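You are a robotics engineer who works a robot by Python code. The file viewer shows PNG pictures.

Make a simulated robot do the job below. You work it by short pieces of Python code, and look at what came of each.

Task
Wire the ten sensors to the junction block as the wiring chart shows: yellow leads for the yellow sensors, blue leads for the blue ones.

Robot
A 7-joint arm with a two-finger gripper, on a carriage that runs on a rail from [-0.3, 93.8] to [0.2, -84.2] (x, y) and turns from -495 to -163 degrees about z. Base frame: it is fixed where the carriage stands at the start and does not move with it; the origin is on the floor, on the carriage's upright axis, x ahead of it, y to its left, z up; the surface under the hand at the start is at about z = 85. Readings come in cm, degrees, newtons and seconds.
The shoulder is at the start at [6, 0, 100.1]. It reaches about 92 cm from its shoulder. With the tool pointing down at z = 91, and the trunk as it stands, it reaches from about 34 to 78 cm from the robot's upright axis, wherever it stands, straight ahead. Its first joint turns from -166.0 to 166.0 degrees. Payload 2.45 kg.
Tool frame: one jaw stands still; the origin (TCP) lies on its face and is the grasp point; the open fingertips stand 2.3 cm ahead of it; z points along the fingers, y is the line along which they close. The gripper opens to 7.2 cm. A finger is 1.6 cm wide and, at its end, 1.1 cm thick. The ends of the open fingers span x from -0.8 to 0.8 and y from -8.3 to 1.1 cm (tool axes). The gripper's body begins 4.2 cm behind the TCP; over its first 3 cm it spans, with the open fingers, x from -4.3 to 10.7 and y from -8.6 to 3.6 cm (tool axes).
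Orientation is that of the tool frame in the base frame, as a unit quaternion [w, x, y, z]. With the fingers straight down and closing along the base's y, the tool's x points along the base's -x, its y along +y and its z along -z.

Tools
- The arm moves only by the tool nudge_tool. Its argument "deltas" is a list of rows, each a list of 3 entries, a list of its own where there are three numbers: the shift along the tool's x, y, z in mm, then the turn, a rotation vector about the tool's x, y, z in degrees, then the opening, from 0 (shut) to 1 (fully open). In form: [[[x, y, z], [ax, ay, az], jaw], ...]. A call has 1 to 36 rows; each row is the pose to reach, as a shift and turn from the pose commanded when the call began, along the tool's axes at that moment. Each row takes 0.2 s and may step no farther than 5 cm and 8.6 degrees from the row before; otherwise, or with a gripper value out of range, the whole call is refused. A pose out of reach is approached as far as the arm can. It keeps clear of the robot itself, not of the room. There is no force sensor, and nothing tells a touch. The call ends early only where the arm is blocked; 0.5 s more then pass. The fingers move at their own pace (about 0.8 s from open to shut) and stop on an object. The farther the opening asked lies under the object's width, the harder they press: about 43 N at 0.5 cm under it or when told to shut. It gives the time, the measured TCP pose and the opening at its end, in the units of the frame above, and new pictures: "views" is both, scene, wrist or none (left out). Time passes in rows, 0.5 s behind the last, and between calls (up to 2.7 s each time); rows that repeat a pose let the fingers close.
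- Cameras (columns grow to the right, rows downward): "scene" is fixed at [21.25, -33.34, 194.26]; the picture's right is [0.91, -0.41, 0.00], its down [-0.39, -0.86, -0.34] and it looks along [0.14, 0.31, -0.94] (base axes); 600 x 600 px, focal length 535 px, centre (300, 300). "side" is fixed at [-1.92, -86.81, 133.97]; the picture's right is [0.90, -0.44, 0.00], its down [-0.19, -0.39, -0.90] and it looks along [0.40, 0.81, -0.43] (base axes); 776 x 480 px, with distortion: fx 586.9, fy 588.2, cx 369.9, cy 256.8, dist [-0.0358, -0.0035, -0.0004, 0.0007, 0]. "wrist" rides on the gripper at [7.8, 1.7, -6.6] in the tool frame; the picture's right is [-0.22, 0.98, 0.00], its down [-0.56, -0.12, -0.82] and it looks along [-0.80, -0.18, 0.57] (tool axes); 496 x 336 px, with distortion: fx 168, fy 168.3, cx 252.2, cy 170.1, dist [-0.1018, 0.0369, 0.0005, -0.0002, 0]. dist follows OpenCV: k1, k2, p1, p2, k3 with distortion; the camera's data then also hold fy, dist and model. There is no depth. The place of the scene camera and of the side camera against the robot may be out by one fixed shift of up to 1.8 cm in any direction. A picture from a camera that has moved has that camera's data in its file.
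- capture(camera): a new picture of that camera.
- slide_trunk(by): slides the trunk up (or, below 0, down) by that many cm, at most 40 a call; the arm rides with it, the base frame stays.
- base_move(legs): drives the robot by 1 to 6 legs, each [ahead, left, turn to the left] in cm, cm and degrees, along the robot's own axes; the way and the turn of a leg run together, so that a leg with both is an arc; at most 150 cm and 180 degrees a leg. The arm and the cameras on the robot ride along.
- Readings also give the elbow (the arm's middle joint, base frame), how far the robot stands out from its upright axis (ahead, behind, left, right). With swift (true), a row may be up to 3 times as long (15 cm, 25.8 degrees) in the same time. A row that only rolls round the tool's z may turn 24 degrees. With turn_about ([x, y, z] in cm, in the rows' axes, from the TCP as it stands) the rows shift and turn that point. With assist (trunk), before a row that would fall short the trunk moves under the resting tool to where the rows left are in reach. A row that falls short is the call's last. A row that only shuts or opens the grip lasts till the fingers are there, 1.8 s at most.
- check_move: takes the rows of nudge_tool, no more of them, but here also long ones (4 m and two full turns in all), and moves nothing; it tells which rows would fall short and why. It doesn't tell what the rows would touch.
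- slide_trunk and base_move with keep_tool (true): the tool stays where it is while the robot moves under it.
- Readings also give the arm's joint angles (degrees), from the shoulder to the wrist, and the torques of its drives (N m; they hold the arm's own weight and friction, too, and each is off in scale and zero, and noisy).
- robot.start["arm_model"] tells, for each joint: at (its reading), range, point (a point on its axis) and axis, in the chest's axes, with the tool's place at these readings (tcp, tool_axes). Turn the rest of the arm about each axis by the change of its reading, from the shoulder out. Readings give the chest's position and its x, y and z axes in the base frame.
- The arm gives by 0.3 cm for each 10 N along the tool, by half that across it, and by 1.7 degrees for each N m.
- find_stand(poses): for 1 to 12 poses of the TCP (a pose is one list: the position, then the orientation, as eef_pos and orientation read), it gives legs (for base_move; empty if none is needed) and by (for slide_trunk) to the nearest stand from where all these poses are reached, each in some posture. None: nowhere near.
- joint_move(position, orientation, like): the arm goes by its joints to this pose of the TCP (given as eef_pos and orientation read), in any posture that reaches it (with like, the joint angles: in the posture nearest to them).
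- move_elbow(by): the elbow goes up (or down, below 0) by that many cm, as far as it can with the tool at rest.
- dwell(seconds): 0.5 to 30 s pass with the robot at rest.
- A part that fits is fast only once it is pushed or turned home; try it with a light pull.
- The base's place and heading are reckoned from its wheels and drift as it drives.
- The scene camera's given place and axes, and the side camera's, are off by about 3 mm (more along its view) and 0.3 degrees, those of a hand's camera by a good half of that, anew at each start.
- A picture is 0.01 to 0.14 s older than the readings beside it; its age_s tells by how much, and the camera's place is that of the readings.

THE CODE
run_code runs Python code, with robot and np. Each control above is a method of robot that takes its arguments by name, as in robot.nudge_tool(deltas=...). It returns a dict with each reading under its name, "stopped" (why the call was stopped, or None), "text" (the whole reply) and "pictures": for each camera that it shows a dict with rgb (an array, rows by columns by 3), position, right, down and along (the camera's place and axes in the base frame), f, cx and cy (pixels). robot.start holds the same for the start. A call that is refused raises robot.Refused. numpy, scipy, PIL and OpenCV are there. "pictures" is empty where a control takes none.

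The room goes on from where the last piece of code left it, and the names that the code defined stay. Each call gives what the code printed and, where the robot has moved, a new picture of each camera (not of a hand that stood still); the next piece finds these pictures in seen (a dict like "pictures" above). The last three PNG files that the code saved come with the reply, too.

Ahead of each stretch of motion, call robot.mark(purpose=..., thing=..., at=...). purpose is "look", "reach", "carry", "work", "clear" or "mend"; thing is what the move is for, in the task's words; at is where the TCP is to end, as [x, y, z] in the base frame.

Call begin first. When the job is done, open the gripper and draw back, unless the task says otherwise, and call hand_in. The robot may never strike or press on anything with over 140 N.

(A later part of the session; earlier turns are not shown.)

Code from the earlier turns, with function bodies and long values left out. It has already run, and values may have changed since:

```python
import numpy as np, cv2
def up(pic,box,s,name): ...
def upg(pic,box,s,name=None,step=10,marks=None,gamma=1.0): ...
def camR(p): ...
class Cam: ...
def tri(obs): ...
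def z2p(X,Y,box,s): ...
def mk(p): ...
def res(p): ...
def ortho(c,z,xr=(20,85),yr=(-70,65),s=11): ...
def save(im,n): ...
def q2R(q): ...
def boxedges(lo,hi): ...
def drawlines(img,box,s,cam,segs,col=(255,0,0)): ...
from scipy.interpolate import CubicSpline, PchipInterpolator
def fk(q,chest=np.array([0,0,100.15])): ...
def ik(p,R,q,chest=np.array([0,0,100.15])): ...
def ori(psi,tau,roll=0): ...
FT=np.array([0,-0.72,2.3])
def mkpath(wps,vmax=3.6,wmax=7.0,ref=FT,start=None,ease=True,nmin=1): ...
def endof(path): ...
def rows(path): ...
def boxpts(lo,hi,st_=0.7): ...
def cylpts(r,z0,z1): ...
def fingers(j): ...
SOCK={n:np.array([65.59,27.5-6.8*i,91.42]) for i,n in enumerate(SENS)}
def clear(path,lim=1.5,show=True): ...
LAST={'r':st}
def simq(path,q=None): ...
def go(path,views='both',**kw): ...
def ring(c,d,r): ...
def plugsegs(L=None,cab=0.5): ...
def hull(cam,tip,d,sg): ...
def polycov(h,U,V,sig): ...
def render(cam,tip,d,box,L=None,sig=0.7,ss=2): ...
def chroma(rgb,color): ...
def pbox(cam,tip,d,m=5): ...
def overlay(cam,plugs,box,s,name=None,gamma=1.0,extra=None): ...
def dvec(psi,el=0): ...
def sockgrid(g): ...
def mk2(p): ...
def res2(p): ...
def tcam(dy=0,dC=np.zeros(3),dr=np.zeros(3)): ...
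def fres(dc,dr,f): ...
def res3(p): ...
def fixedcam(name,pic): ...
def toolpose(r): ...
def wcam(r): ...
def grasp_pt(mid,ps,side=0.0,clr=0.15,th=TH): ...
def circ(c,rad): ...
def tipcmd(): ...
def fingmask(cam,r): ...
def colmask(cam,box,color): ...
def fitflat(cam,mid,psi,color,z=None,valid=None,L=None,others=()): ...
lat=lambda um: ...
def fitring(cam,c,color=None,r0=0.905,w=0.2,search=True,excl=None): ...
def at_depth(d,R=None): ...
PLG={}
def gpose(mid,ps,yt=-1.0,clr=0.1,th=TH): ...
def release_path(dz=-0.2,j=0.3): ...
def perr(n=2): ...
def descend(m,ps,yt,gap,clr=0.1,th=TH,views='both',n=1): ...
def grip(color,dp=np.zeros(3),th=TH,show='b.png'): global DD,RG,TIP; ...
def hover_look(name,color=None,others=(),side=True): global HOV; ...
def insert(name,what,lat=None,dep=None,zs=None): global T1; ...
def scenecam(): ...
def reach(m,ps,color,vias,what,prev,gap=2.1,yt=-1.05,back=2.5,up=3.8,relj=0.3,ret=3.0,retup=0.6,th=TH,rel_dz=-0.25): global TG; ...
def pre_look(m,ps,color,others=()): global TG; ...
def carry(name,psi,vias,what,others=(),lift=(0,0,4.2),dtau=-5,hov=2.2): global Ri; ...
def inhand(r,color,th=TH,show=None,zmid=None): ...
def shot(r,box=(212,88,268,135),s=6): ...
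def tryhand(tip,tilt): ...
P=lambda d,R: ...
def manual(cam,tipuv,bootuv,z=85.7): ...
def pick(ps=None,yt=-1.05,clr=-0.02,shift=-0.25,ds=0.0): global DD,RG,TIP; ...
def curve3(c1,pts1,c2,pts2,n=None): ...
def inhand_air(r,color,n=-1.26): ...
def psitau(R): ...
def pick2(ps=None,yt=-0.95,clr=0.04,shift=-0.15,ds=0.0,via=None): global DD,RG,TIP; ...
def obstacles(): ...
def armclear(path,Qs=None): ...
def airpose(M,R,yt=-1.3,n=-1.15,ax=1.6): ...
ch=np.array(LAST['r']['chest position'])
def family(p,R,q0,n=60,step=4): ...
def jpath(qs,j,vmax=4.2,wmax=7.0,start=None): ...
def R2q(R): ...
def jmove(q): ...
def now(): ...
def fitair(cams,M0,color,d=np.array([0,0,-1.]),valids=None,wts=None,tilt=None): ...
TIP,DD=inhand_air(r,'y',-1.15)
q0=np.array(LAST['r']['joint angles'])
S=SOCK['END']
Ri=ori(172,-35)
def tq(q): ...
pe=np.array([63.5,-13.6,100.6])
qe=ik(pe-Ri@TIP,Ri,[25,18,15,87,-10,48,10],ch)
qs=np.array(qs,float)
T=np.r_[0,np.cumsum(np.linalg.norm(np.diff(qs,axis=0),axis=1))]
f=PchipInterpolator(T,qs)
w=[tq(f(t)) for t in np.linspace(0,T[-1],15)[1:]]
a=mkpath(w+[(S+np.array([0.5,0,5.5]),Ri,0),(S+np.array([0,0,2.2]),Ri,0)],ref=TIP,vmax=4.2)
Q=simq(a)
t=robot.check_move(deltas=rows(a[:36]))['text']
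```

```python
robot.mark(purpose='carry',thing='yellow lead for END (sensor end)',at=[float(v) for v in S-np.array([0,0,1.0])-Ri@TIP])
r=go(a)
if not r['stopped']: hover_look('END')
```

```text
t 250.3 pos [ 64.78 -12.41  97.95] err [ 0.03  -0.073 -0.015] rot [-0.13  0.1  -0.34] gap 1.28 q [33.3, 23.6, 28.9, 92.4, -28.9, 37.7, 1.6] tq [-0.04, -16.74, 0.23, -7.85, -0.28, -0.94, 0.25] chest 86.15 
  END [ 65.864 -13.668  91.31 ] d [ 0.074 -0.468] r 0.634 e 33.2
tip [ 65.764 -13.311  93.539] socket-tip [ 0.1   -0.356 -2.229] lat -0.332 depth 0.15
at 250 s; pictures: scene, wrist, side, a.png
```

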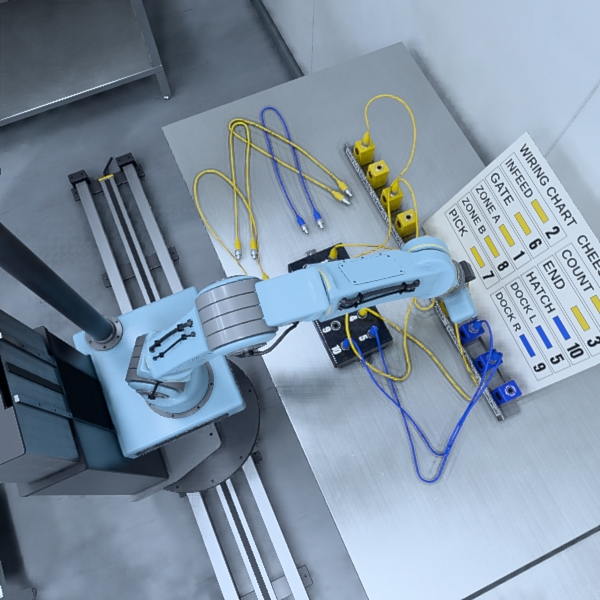

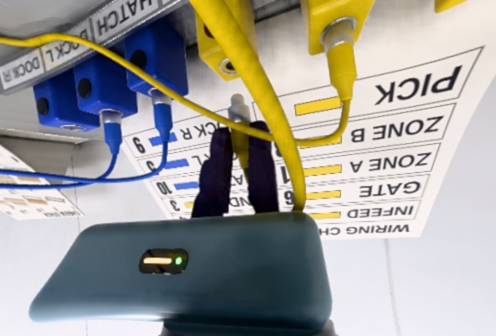

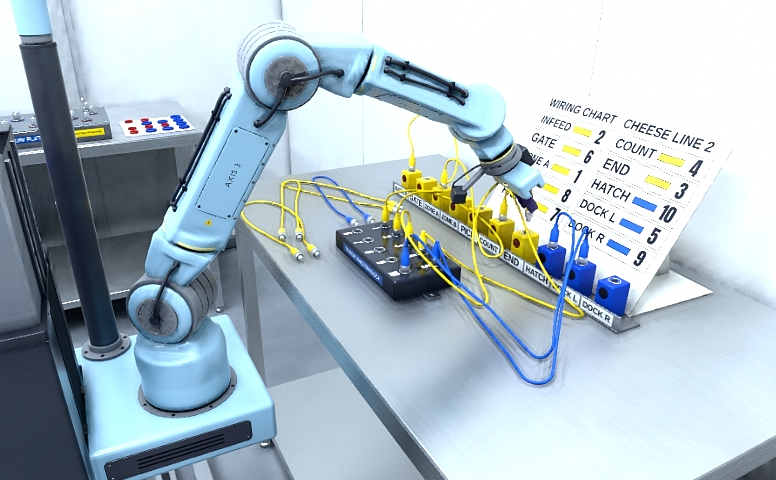

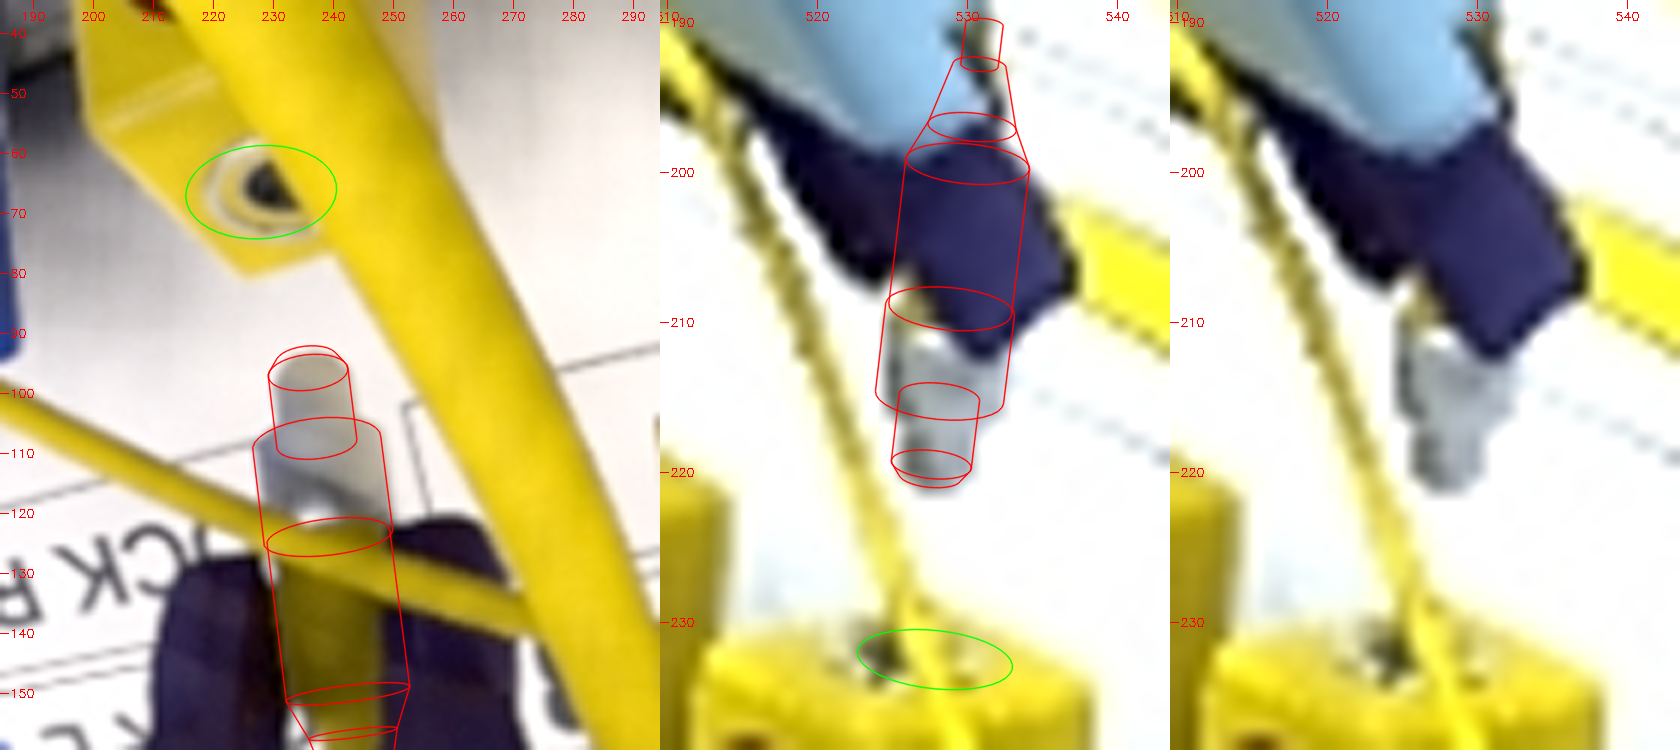

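```python
r=LAST['r'];cw=wcam(r);pm,Rm=toolpose(r);TIP,DD=inhand_air(r,'y',-1.22);tip=pm+Rm@TIP
cs_=fixedcam('side',robot.capture(camera='side')['pictures']['side'])
print(SOCK['END'],tip,cw.proj(SOCK['END']))
save(np.hstack([overlay(cw,[(tip,Rm@DD)],(205,45,265,135),10,extra=[circ(SOCK['END'],0.9),circ(SOCK['END'],0.45)]),overlay(cs_,[(tip,Rm@DD)],(510,195,545,240),20,extra=[circ(SOCK['END'],0.9)])]),'a.png')
```

```text
mid [-0.052 -0.669  2.052] yaw 2.3 axial 1.65 e 0.18
[ 65.79 -13.2   91.31] [ 65.833 -13.322  93.543] [233.625  64.439]
at 250 s; pictures: a.png
```

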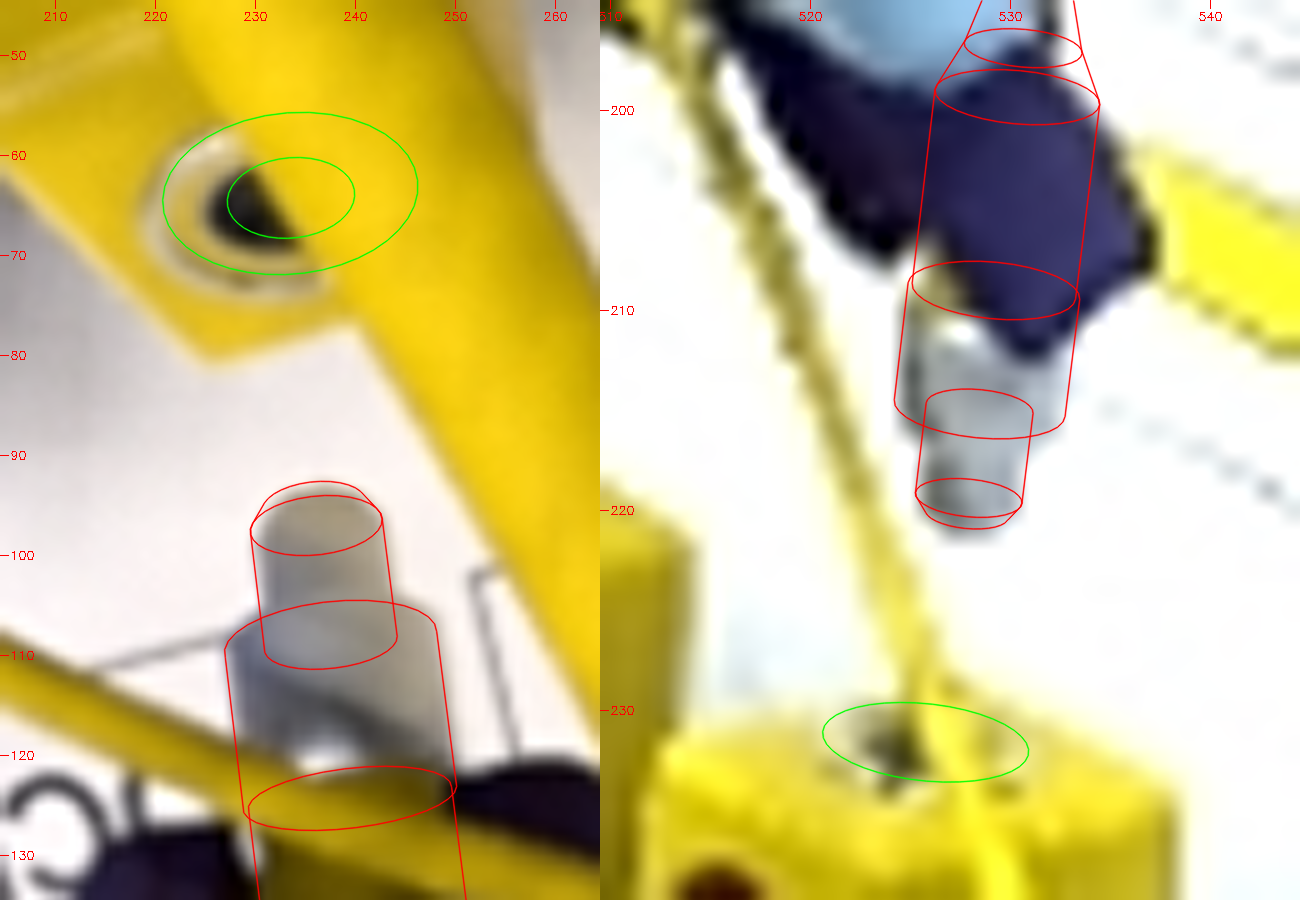

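```python
HOV['END']=SOCK['END'].copy();insert('END','yellow lead for END (sensor end)',lat=0.0,dep=0.02)
```

```text
corr lat 0.00 dep 0.02 dz -2.23
t 251.5 pos [ 64.76 -12.33  95.38] err [-0.01   0.01   0.198] rot [-0.18 -0.11 -0.23] gap 1.28 q [32.3, 24.7, 27.3, 95.3, -29.2, 33.0, 4.5] tq [0.07, -14.02, -0.57, -5.64, -0.27, -0.42, 0.22] chest 86.16 
depth 0.32
t 252.4 pos [ 64.73 -12.4   94.75] err [-0.04  -0.06   0.768] rot [-0.41 -0.71 -0.41] gap 1.28 q [31.8, 24.8, 26.5, 96.4, -29.4, 30.8, 5.8] tq [-0.84, -8.44, -1.2, -0.83, -0.03, 0.4, 0.36] chest 86.02 
depth 0.94
t 253.1 pos [ 64.78 -12.42  94.78] err [ 0.01  -0.08  -0.152] rot [-0.06 -0.01 -0.2 ] gap 1.28 q [32.1, 24.9, 27.0, 95.8, -29.1, 32.3, 4.7] tq [0.45, -18.84, 0.85, -8.12, -0.21, -1.12, 0.29] chest 86.05 
depth 0.94
at 253 s; pictures: scene, wrist, side, a.png
```

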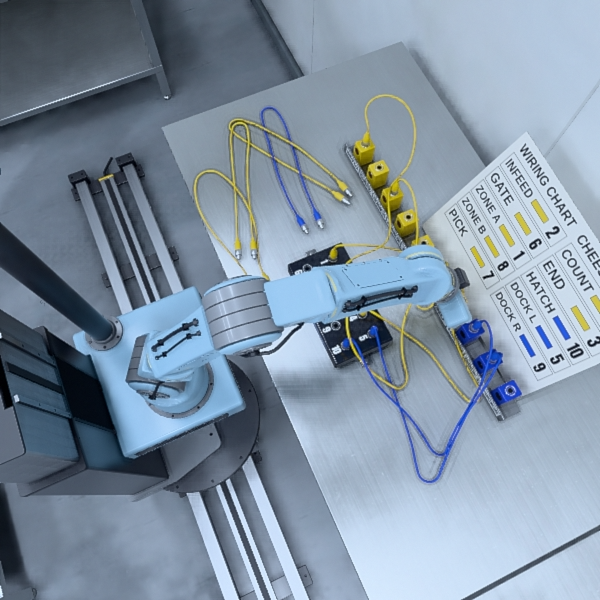

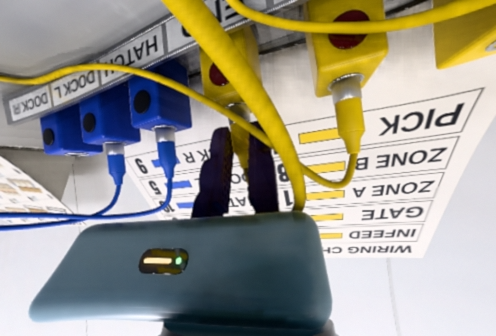

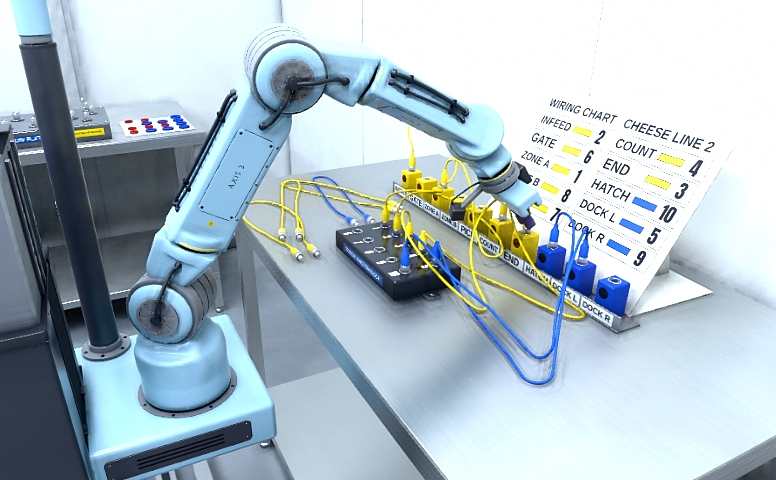

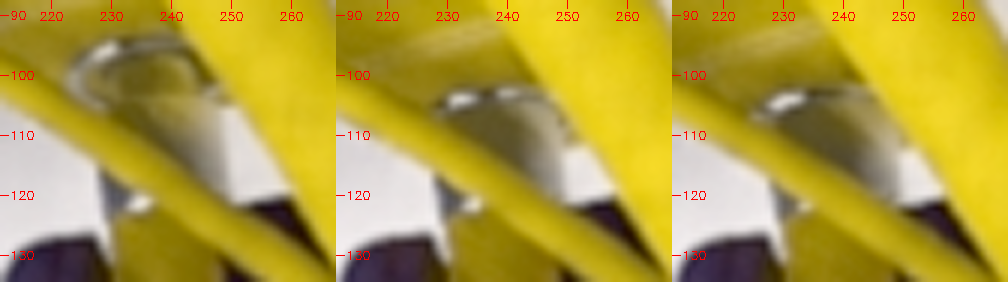

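```python
sc=scenecam();cs_=fixedcam('side',robot.capture(camera='side')['pictures']['side'])
acc=[sc.rgb.astype(float)]+[robot.capture(camera='scene')['pictures']['scene']['rgb'].astype(float) for k in range(3)]
sc.rgb=np.mean(acc,0).astype(np.uint8)
save(ortho(sc,85.3,(23,66),(2,55),24),'a.png');save(upg(cs_.rgb,(230,160,400,275),8),'b.png');print(PLG)
```

```text
{'LY1o': (array([57.966, 10.932, 85.64 ]), np.float64(249.68585640204878), 'y'), 'LY1i': (array([54.897, 12.154, 85.64 ]), np.float64(249.87257328038186), 'y'), 'LY2o': (array([58.396, 22.383, 85.64 ]), np.float64(287.0340518714017), 'y'), 'LY2i': (array([56.415, 20.519, 85.64 ]), np.float64(301.9814659349115), 'y'), 'LBo': (array([49.528, 17.721, 85.64 ]), np.float64(268.7459087813654), 'b'), 'LBi': (array([45.631, 17.898, 85.64 ]), np.float64(275.00653797233844), 'b'), 'LY3o': (array([33.661, 16.878, 85.64 ]), np.float64(255.4974416528431), 'y'), 'LY3i': (array([30.295, 18.294, 85.64 ]), np.float64(252.11355744603412), 'y'), 'LY4o': (array([33.023,  8.1  , 85.64 ]), np.float64(272.2121460945069), 'y'), 'LY4i': (array([29.623,  7.979, 85.64 ]), np.float64(271.2031429952149), 'y'), 'RB1i': (array([ 50.078, -23.437,  85.64 ]), np.float64(88.27575176306797), 'b'), 'RB1o': (array([ 58.755, -23.521,  85.64 ]), np.float64(72.29275765777726), 'b'), 'RY2a': (array([ 43.299, -20.758,  85.64 ]), np.float64(89.91579200569328), 'y'), 'RY2b': (array([ 41.143, -23.206,  85.64 ]), np.float64(110.05899873739908), 'y'), 'RY3a': (array([ 37.801, -20.29 ,  85.64 ]), np.float64(76.40803158384105), 'y'), 'RY3b': (array([ 33.744, -19.865,  85.64 ]), np.float64(74.77119812793696), 'y'), 'RB2a': (array([ 31.014, -27.657,  85.64 ]), np.float64(84.80624972919213), 'b'), 'RB2b': (array([ 27.503, -28.568,  85.64 ]), np.float64(75.48327726778918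), 'b')}
at 253 s; pictures: a.png, b.png
```

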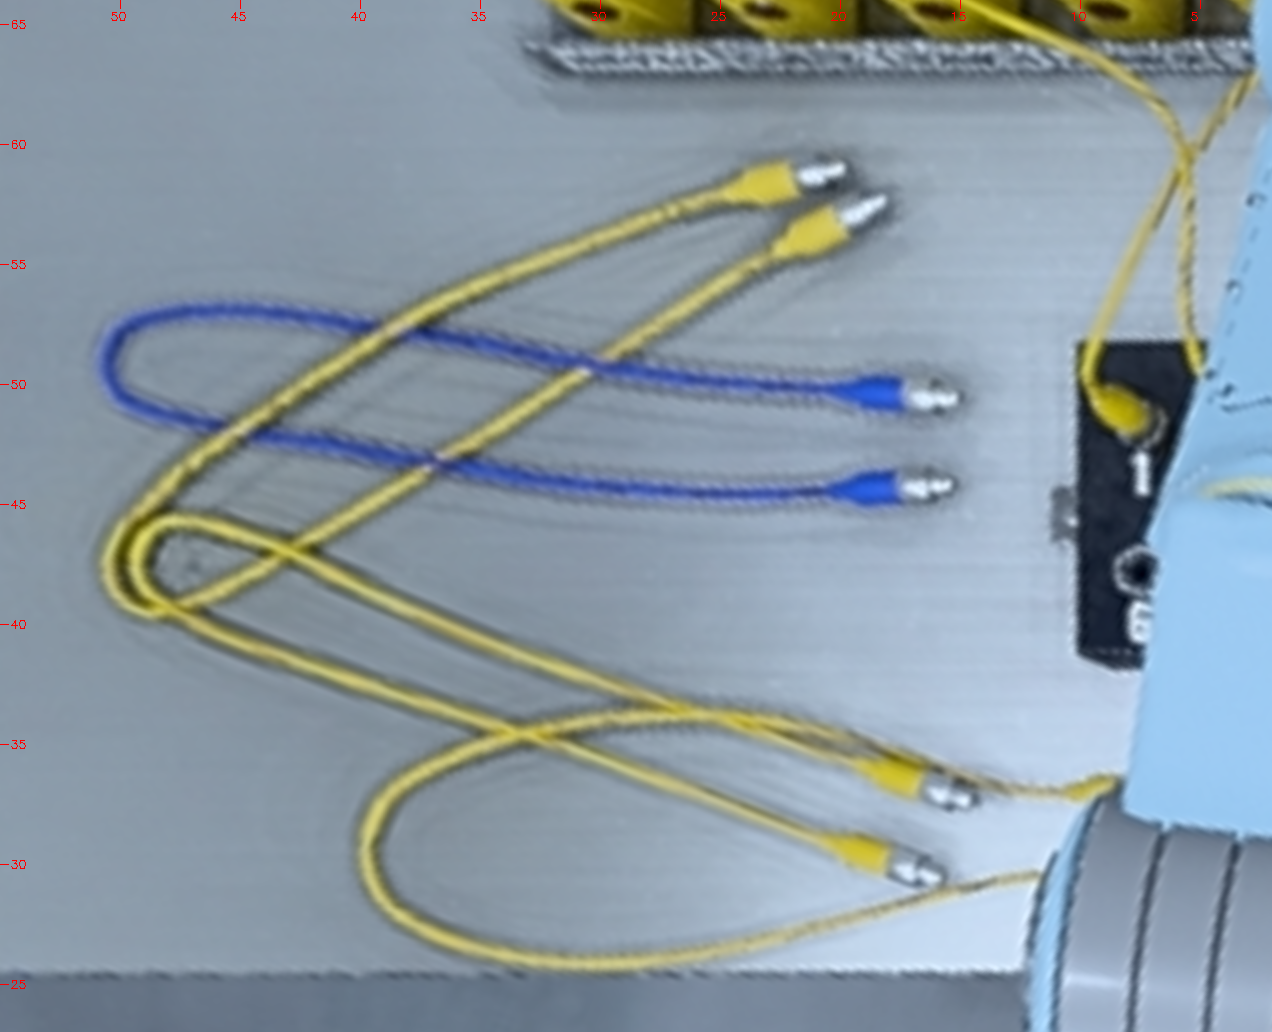

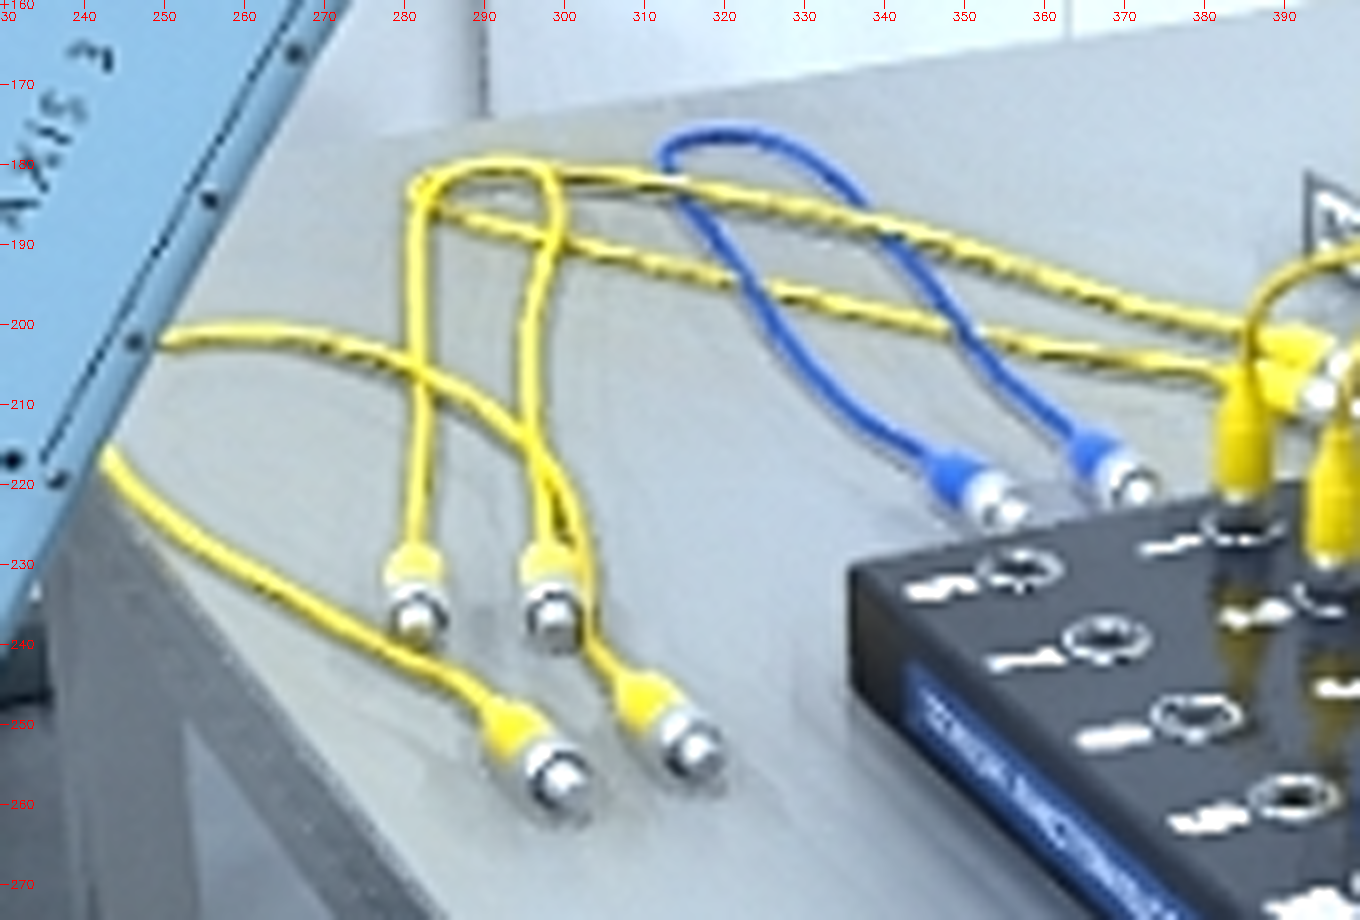

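```python
m,ps,_=PLG['LBi'];m=m-np.array([0.1,0.2,0]);m[2]=85.7
vias=[((55,-10.5,104),ori(185,-25)),((47,4,103),ori(225,8)),((45.5,18.5,96.5),ori(262,42))]
def dry(m,ps,vias,gap=2.15,yt=-1.05,back=2.5,up=3.8,ret=3.0,retup=0.6):
    J=gap/7.2;g,Rg=gpose(m,ps,yt);pre=g-back*dvec(ps)+np.array([0,0,up]);rel=release_path(-0.25,0.3);e0=endof(rel);f0=e0['p']+e0['R']@FT
    a=mkpath([(f0-ret*e0['R'][:,2]+np.array([0,0,retup]),e0['R'],0.3)]+[(p,R,J) for p,R in vias]+[(pre,Rg,J)],start=e0);clear(a[2:],2.5);Q=simq(rel+a)
    for q in Q[::4].tolist()+[Q[-1]]: print(np.round(q),fk(q,ch)[2][3].round(0))
    return a,Q
a,Q=dry(m,ps,vias,ret=5,retup=1.5)
```

```text
rows 23 near: {}
[ 32.  25.  27.  96. -29.  32.   5.] [ 24.  -9. 121.]
[ 34.  22.  29.  95. -28.  36.   2.] [ 22.  -9. 122.]
[ 49.  10.  41.  95. -17.  62. -32.] [ 14.  -6. 126.]
[ 45.   8.  45.  94. -29.  85. -50.] [ 14.  -4. 126.]
[ 31.  14.  51.  91. -50. 108. -59.] [ 18.  -4. 125.]
[  7.  25.  51.  87. -76. 129. -68.] [ 25.   0. 122.]
[-12.  32.  43.  91. -96. 139. -78.] [ 29.   7. 119.]
[ -17.   37.   42.   98. -102.  136.  -73.] [ 31.  10. 117.]
at 253 s; pictures: none, as the robot has not moved
```

```python
reach(m,ps,'b',vias,'blue lead for DOCK R (port 9 end)','yellow lead for END (sensor end)',gap=2.15,ret=5,retup=1.5)
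sc=scenecam();cs_=fixedcam('side',robot.capture(camera='side')['pictures']['side']);save(upg(sc.rgb,(290,230,520,430),5),'b.png');save(upg(cs_.rgb,(330,170,630,340),4.5),'c.png')
```

```text
rows 23 near: {}
every row is in reach [ -17.   37.   42.   98. -102.  136.  -73.]
t 253.9 pos [ 64.8  -12.14  94.59] err [-0.019 -0.147 -0.092] rot [ 0.05 -0.02 -0.16] gap 2.22 q [31.5, 25.0, 26.6, 95.8, -29.3, 32.0, 5.4] tq [-0.17, -16.79, 0.15, -7.91, -0.4, -0.77, 0.33] chest 86.08 
t 259.3 pos [44.24 21.56 90.79] err [ 0.103 -0.015  0.015] rot [-0.05  0.05  0.18] gap 2.22 q [-17.2, 37.2, 40.8, 98.2, -101.2, 135.2, -72.8] tq [0.34, -18.28, 2.0, -5.72, -0.43, -0.03, 0.44] chest 86.21 
plug [45.637 17.771 85.7  ] 273.3 e 0.03 moved [0.106 0.073]
at 259 s; pictures: scene, wrist, side, a.png, b.png, c.png
```

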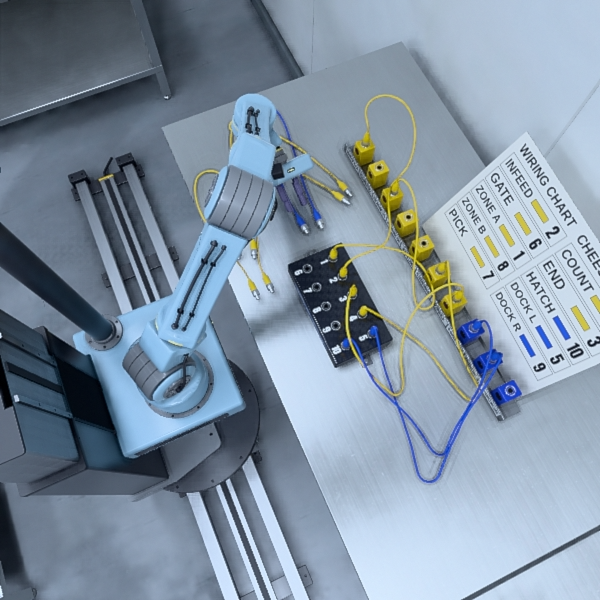

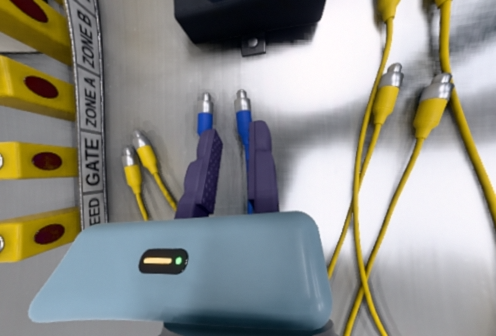

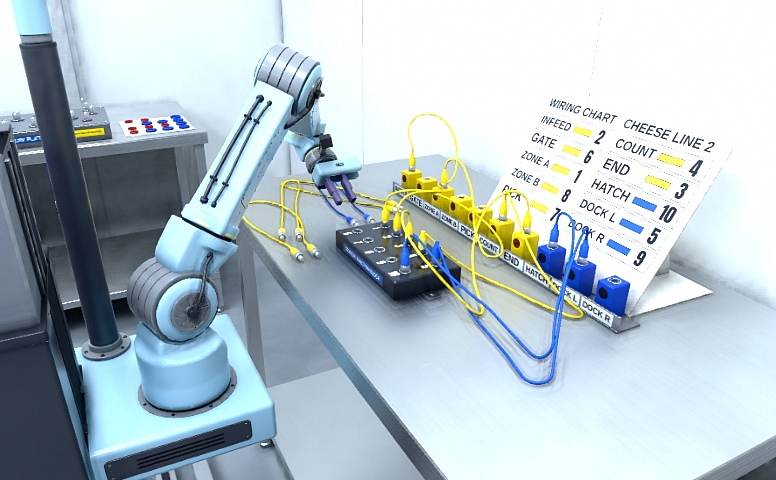

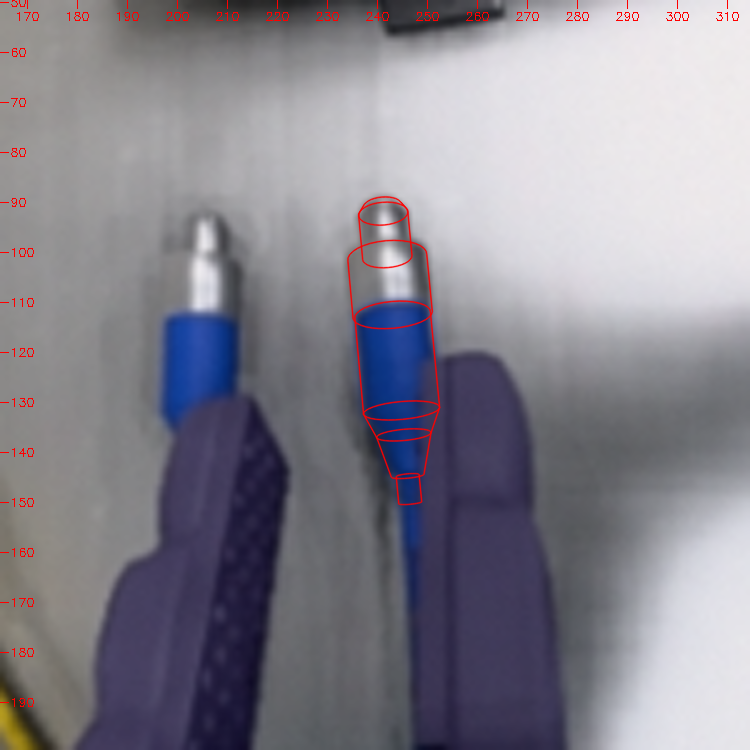

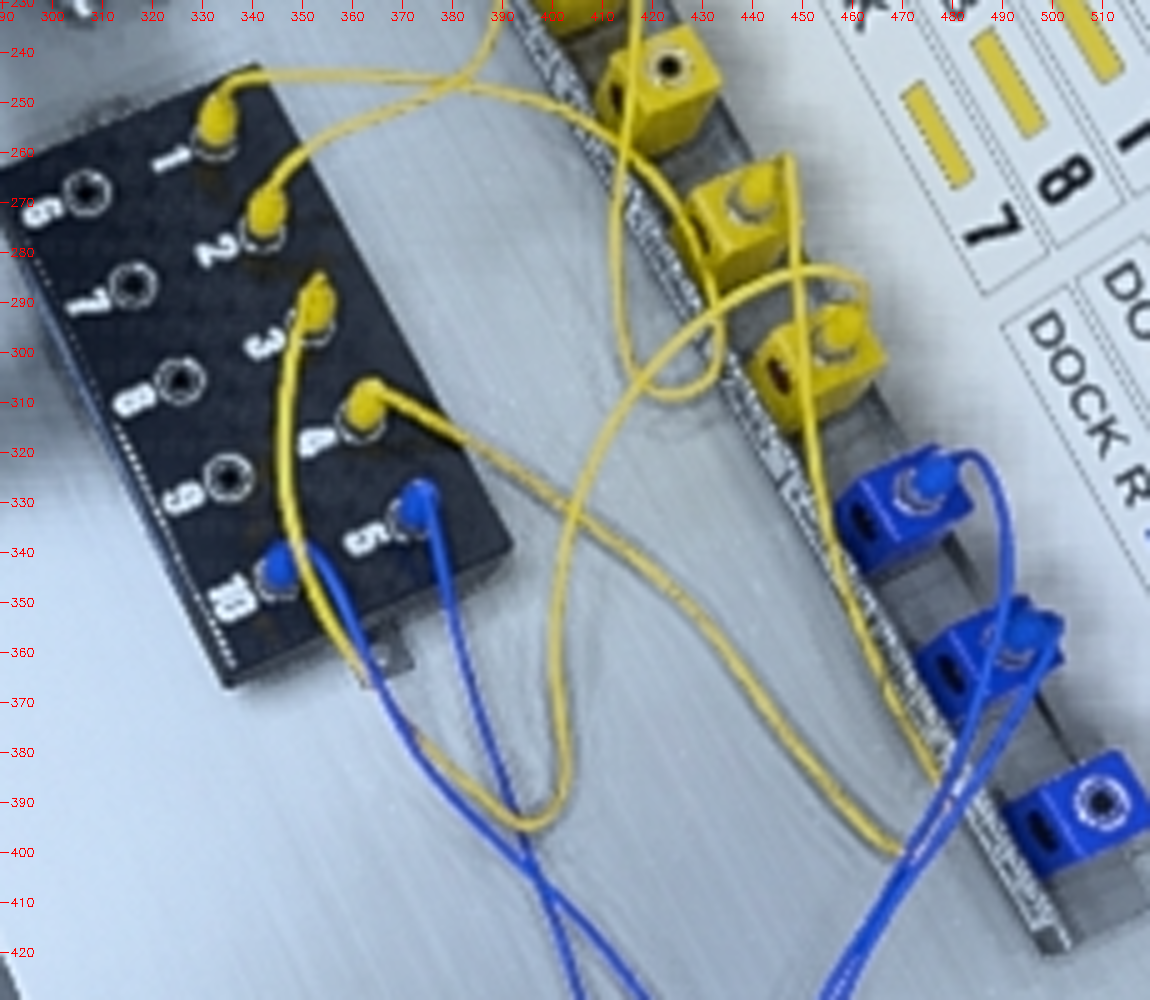

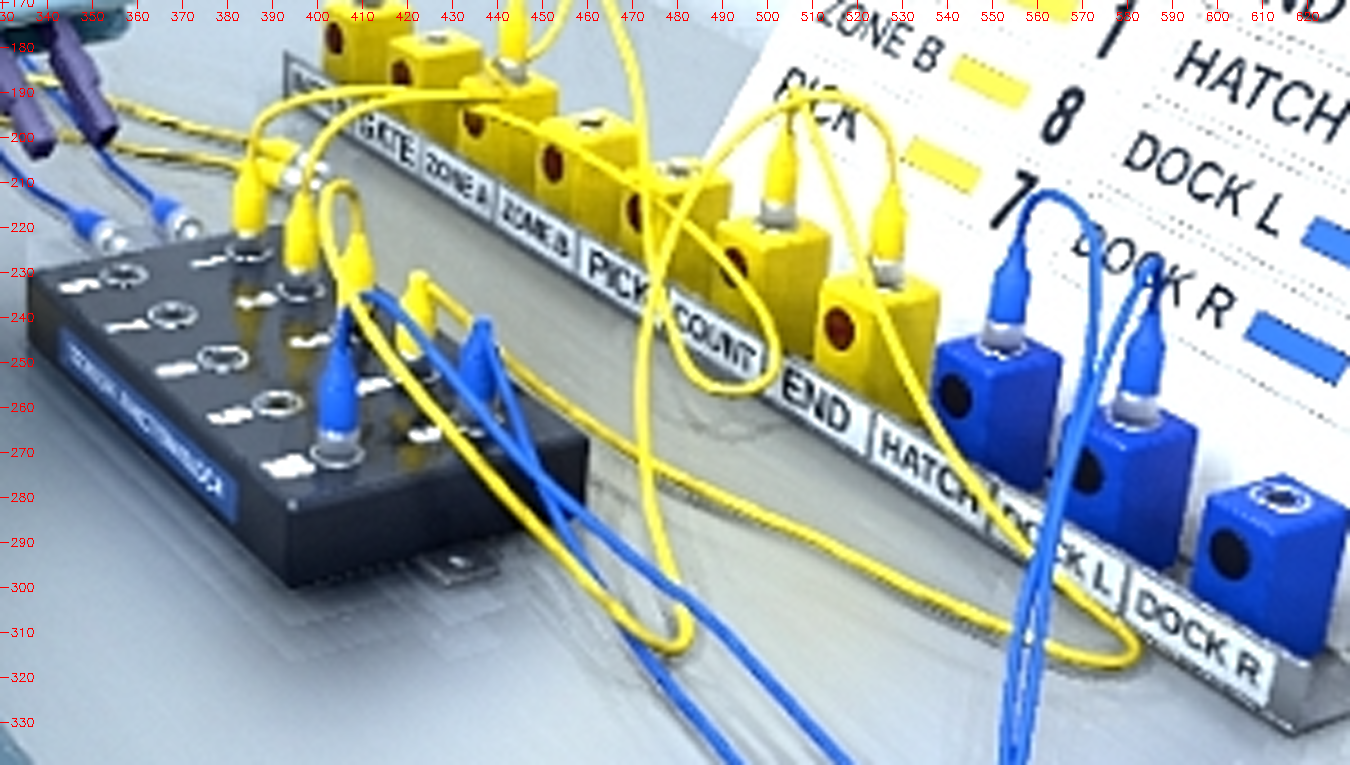

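```python
print(curve3(sc,[(350,292),(347.5,302),(346.3,315),(347,329),(349.5,340),(354,352),(361,364)],cs_,[(408.5,215),(406,211),(403,211.5),(401.7,217),(403.5,226),(408,235),(416,247),(428,263),(442,279),(456,294)]))
cw=wcam(LAST['r']);r=LAST['r']
for k in ('LBo','LY2o','LY2i','LY3o','LY3i'):
    o=fitflat(cw,PLG[k][0],PLG[k][1],PLG[k][2],valid=fingmask(cw,r),z=85.7);print(k,o)
pick(clr=0.04)
```

```text
[[array([45.8, -4.5, 95.7]), array([46.9, -3.1, 91.1])], [array([44.2, -6.4, 96.4]), array([44.9, -5.6, 93.7])], [array([42.7, -8.8, 97.1]), array([42.9, -8.5, 96. ])], [array([ 41.2, -11.8,  98.9]), array([ 41.8, -11.1,  96. ])], [array([ 40.5, -14. ,  99.9]), array([ 41.4, -13.1,  95.5])], [array([ 41.3, -15.4,  94.7])], [array([ 41.8, -17.7,  93.2])]]
LBo (array([49.522, 17.527, 85.7  ]), np.float64(265.8998074717077), np.float64(0.03157556652491735))
LY2o (array([58.38 , 22.195, 85.7  ]), np.float64(283.44488260980154), np.float64(0.1678857154300786))
LY2i (array([56.475, 20.321, 85.7  ]), np.float64(297.22609183695704), np.float64(0.14431997321940163))
LY3o (array([33.52 , 16.796, 85.7  ]), np.float64(251.98946522595534), np.float64(0.284971631284144))
LY3i (array([30.315, 18.131, 85.7  ]), np.float64(251.52760235142577), np.float64(0.18132295541531745))
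rows 4 near: {('fing', 'table'): (0.22, 3)}
t 261.6 pos [44.74 19.26 87.02] err [-0.004 -0.054  0.071] rot [-0.12 -0.13 -0.02] gap 1.33 q [-12.7, 40.8, 43.5, 102.1, -100.7, 131.1, -64.7] tq [-0.09, -17.68, 2.33, -4.48, -0.13, 0.04, 0.5] chest 86.18 
in hand mid [-0.162 -0.683  1.991] dir [0.573 0.028 0.819] e 0.06 tcp z 86.98 n -1.27 axial 1.54
TIP [ 1.442 -0.71   4.286]
at 262 s; pictures: scene, wrist, side, b.png
```

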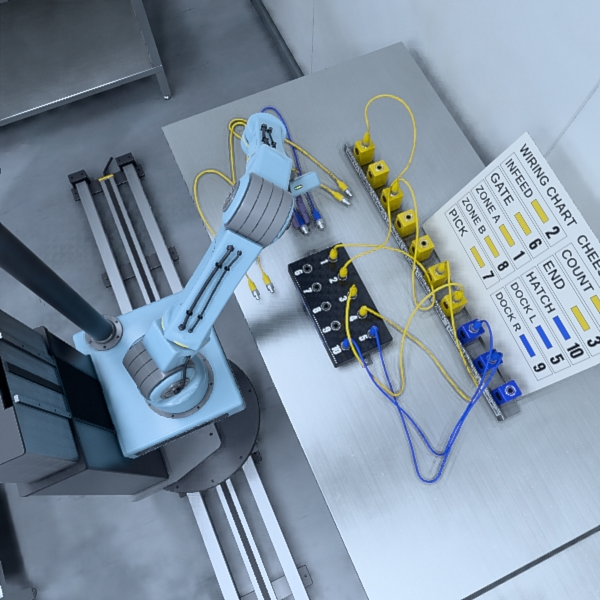

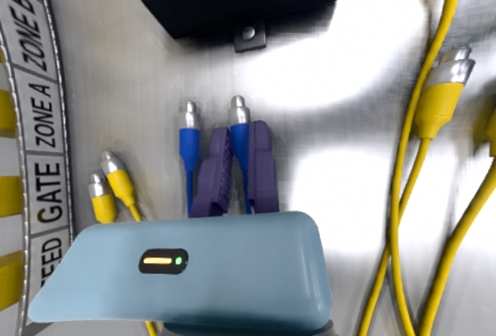

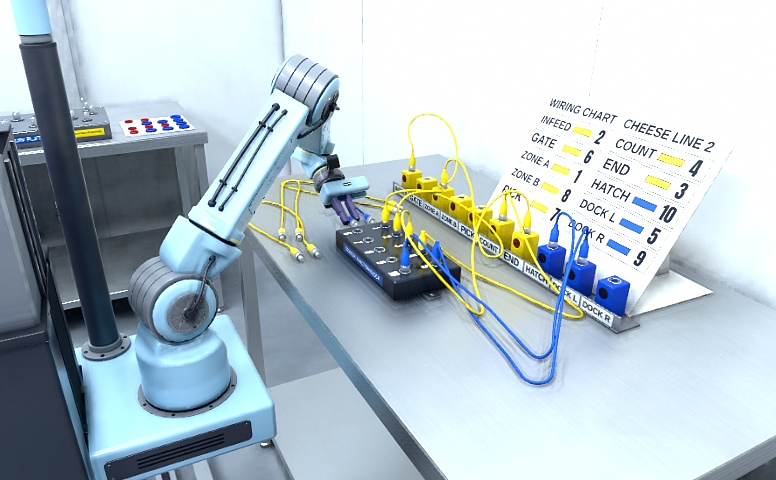

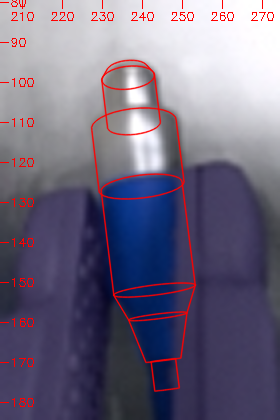

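```python
carry('9',172,[((42.0,8,94.5),ori(238,15)),((39.8,-3.0,92.6),ori(188,-28))],'blue lead for DOCK R (port 9 end)',others=('8',))
```

```text
rows 23 near: {('fing', 'table'): (0.93, 0)}
every row is in reach [ 71. -16.  48. 137.  40.  30. -59.]
t 266.7 pos [40.63 -6.66 95.28] err [0.039 0.086 0.056] rot [-0.21 -0.   -0.12] gap 1.33 q [69.8, -16.1, 47.1, 137.3, 39.6, 29.8, -58.1] tq [-0.19, -0.26, -3.35, -7.7, 0.11, -0.72, 0.33] chest 86.16 
  9 [41.773 -7.615 88.7  ] d [0.053 0.075] r 0.906 e 18.3
  8 [41.77  -2.977 88.7  ] d [0.05  0.113] r 0.908 e 19.5
tip [41.775 -7.591 90.954] socket-tip [-0.002 -0.024 -2.254] lat -0.016 depth 0.001
at 267 s; pictures: scene, wrist, side, a.png
```

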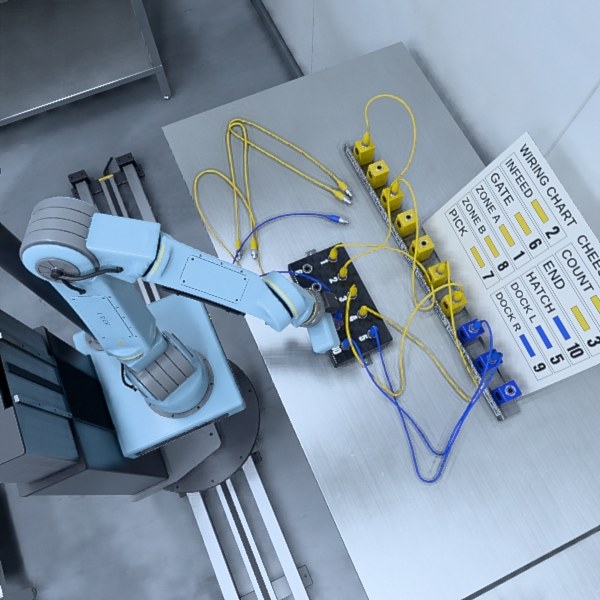

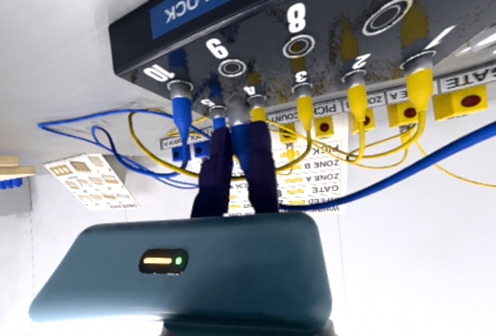

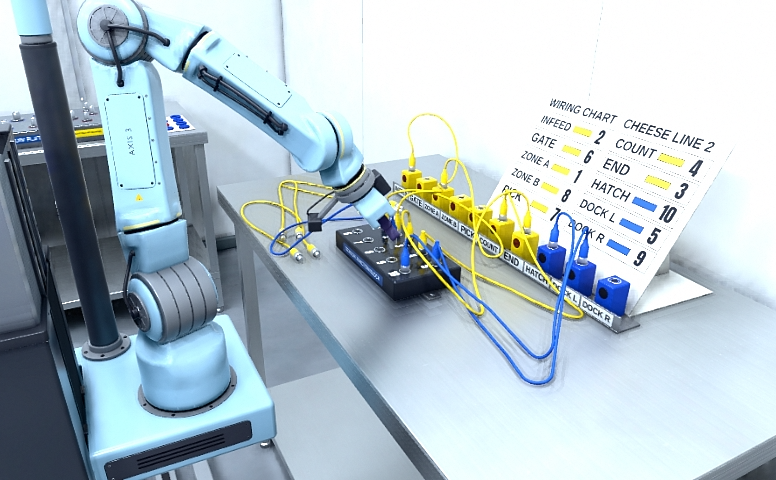

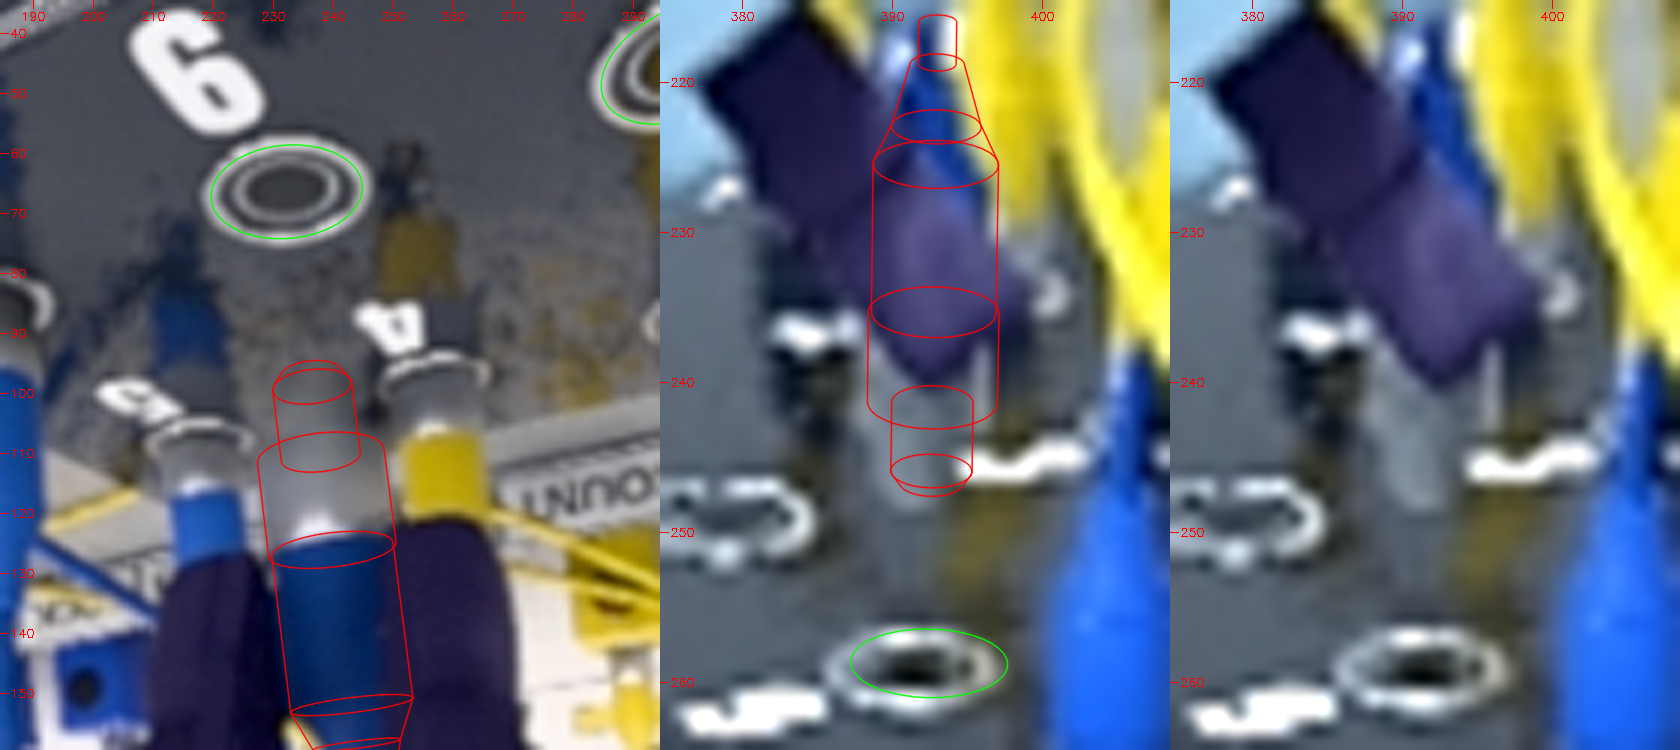

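```python
insert('9','blue lead for DOCK R (port 9 end)')
sc=scenecam();cs_=fixedcam('side',robot.capture(camera='side')['pictures']['side'])
save(ortho(sc,85.5,(23,68),(-5,55),20),'b.png');save(upg(cs_.rgb,(230,160,420,275),7),'c.png')
```

```text
corr lat -0.02 dep 0.00 dz -2.25
t 268.5 pos [40.49 -6.88 92.65] err [-0.1   -0.118  0.23 ] rot [-0.28 -0.11  0.1 ] gap 1.33 q [67.4, -12.0, 48.0, 140.7, 45.2, 21.0, -59.3] tq [-0.45, -0.24, -2.49, -4.19, -0.12, -0.46, 0.32] chest 86.17 
depth 0.35
t 269.3 pos [40.57 -6.91 92.07] err [-0.02  -0.148  0.85 ] rot [-0.53 -0.56  0.03] gap 1.33 q [65.9, -10.7, 47.6, 141.7, 47.8, 18.0, -60.2] tq [-0.52, 2.85, -1.16, 1.55, -0.36, 0.57, 0.36] chest 86.17 
depth 0.96
t 270.4 pos [40.62 -6.95 92.1 ] err [ 0.03  -0.188 -0.07 ] rot [-0.    0.24  0.06] gap 1.33 q [67.1, -11.0, 48.2, 141.0, 45.2, 20.1, -58.8] tq [-0.08, -1.76, -2.86, -8.43, 0.24, -0.93, 0.15] chest 86.1 
depth 0.97
at 270 s; pictures: scene, wrist, side, a.png, b.png, c.png
```

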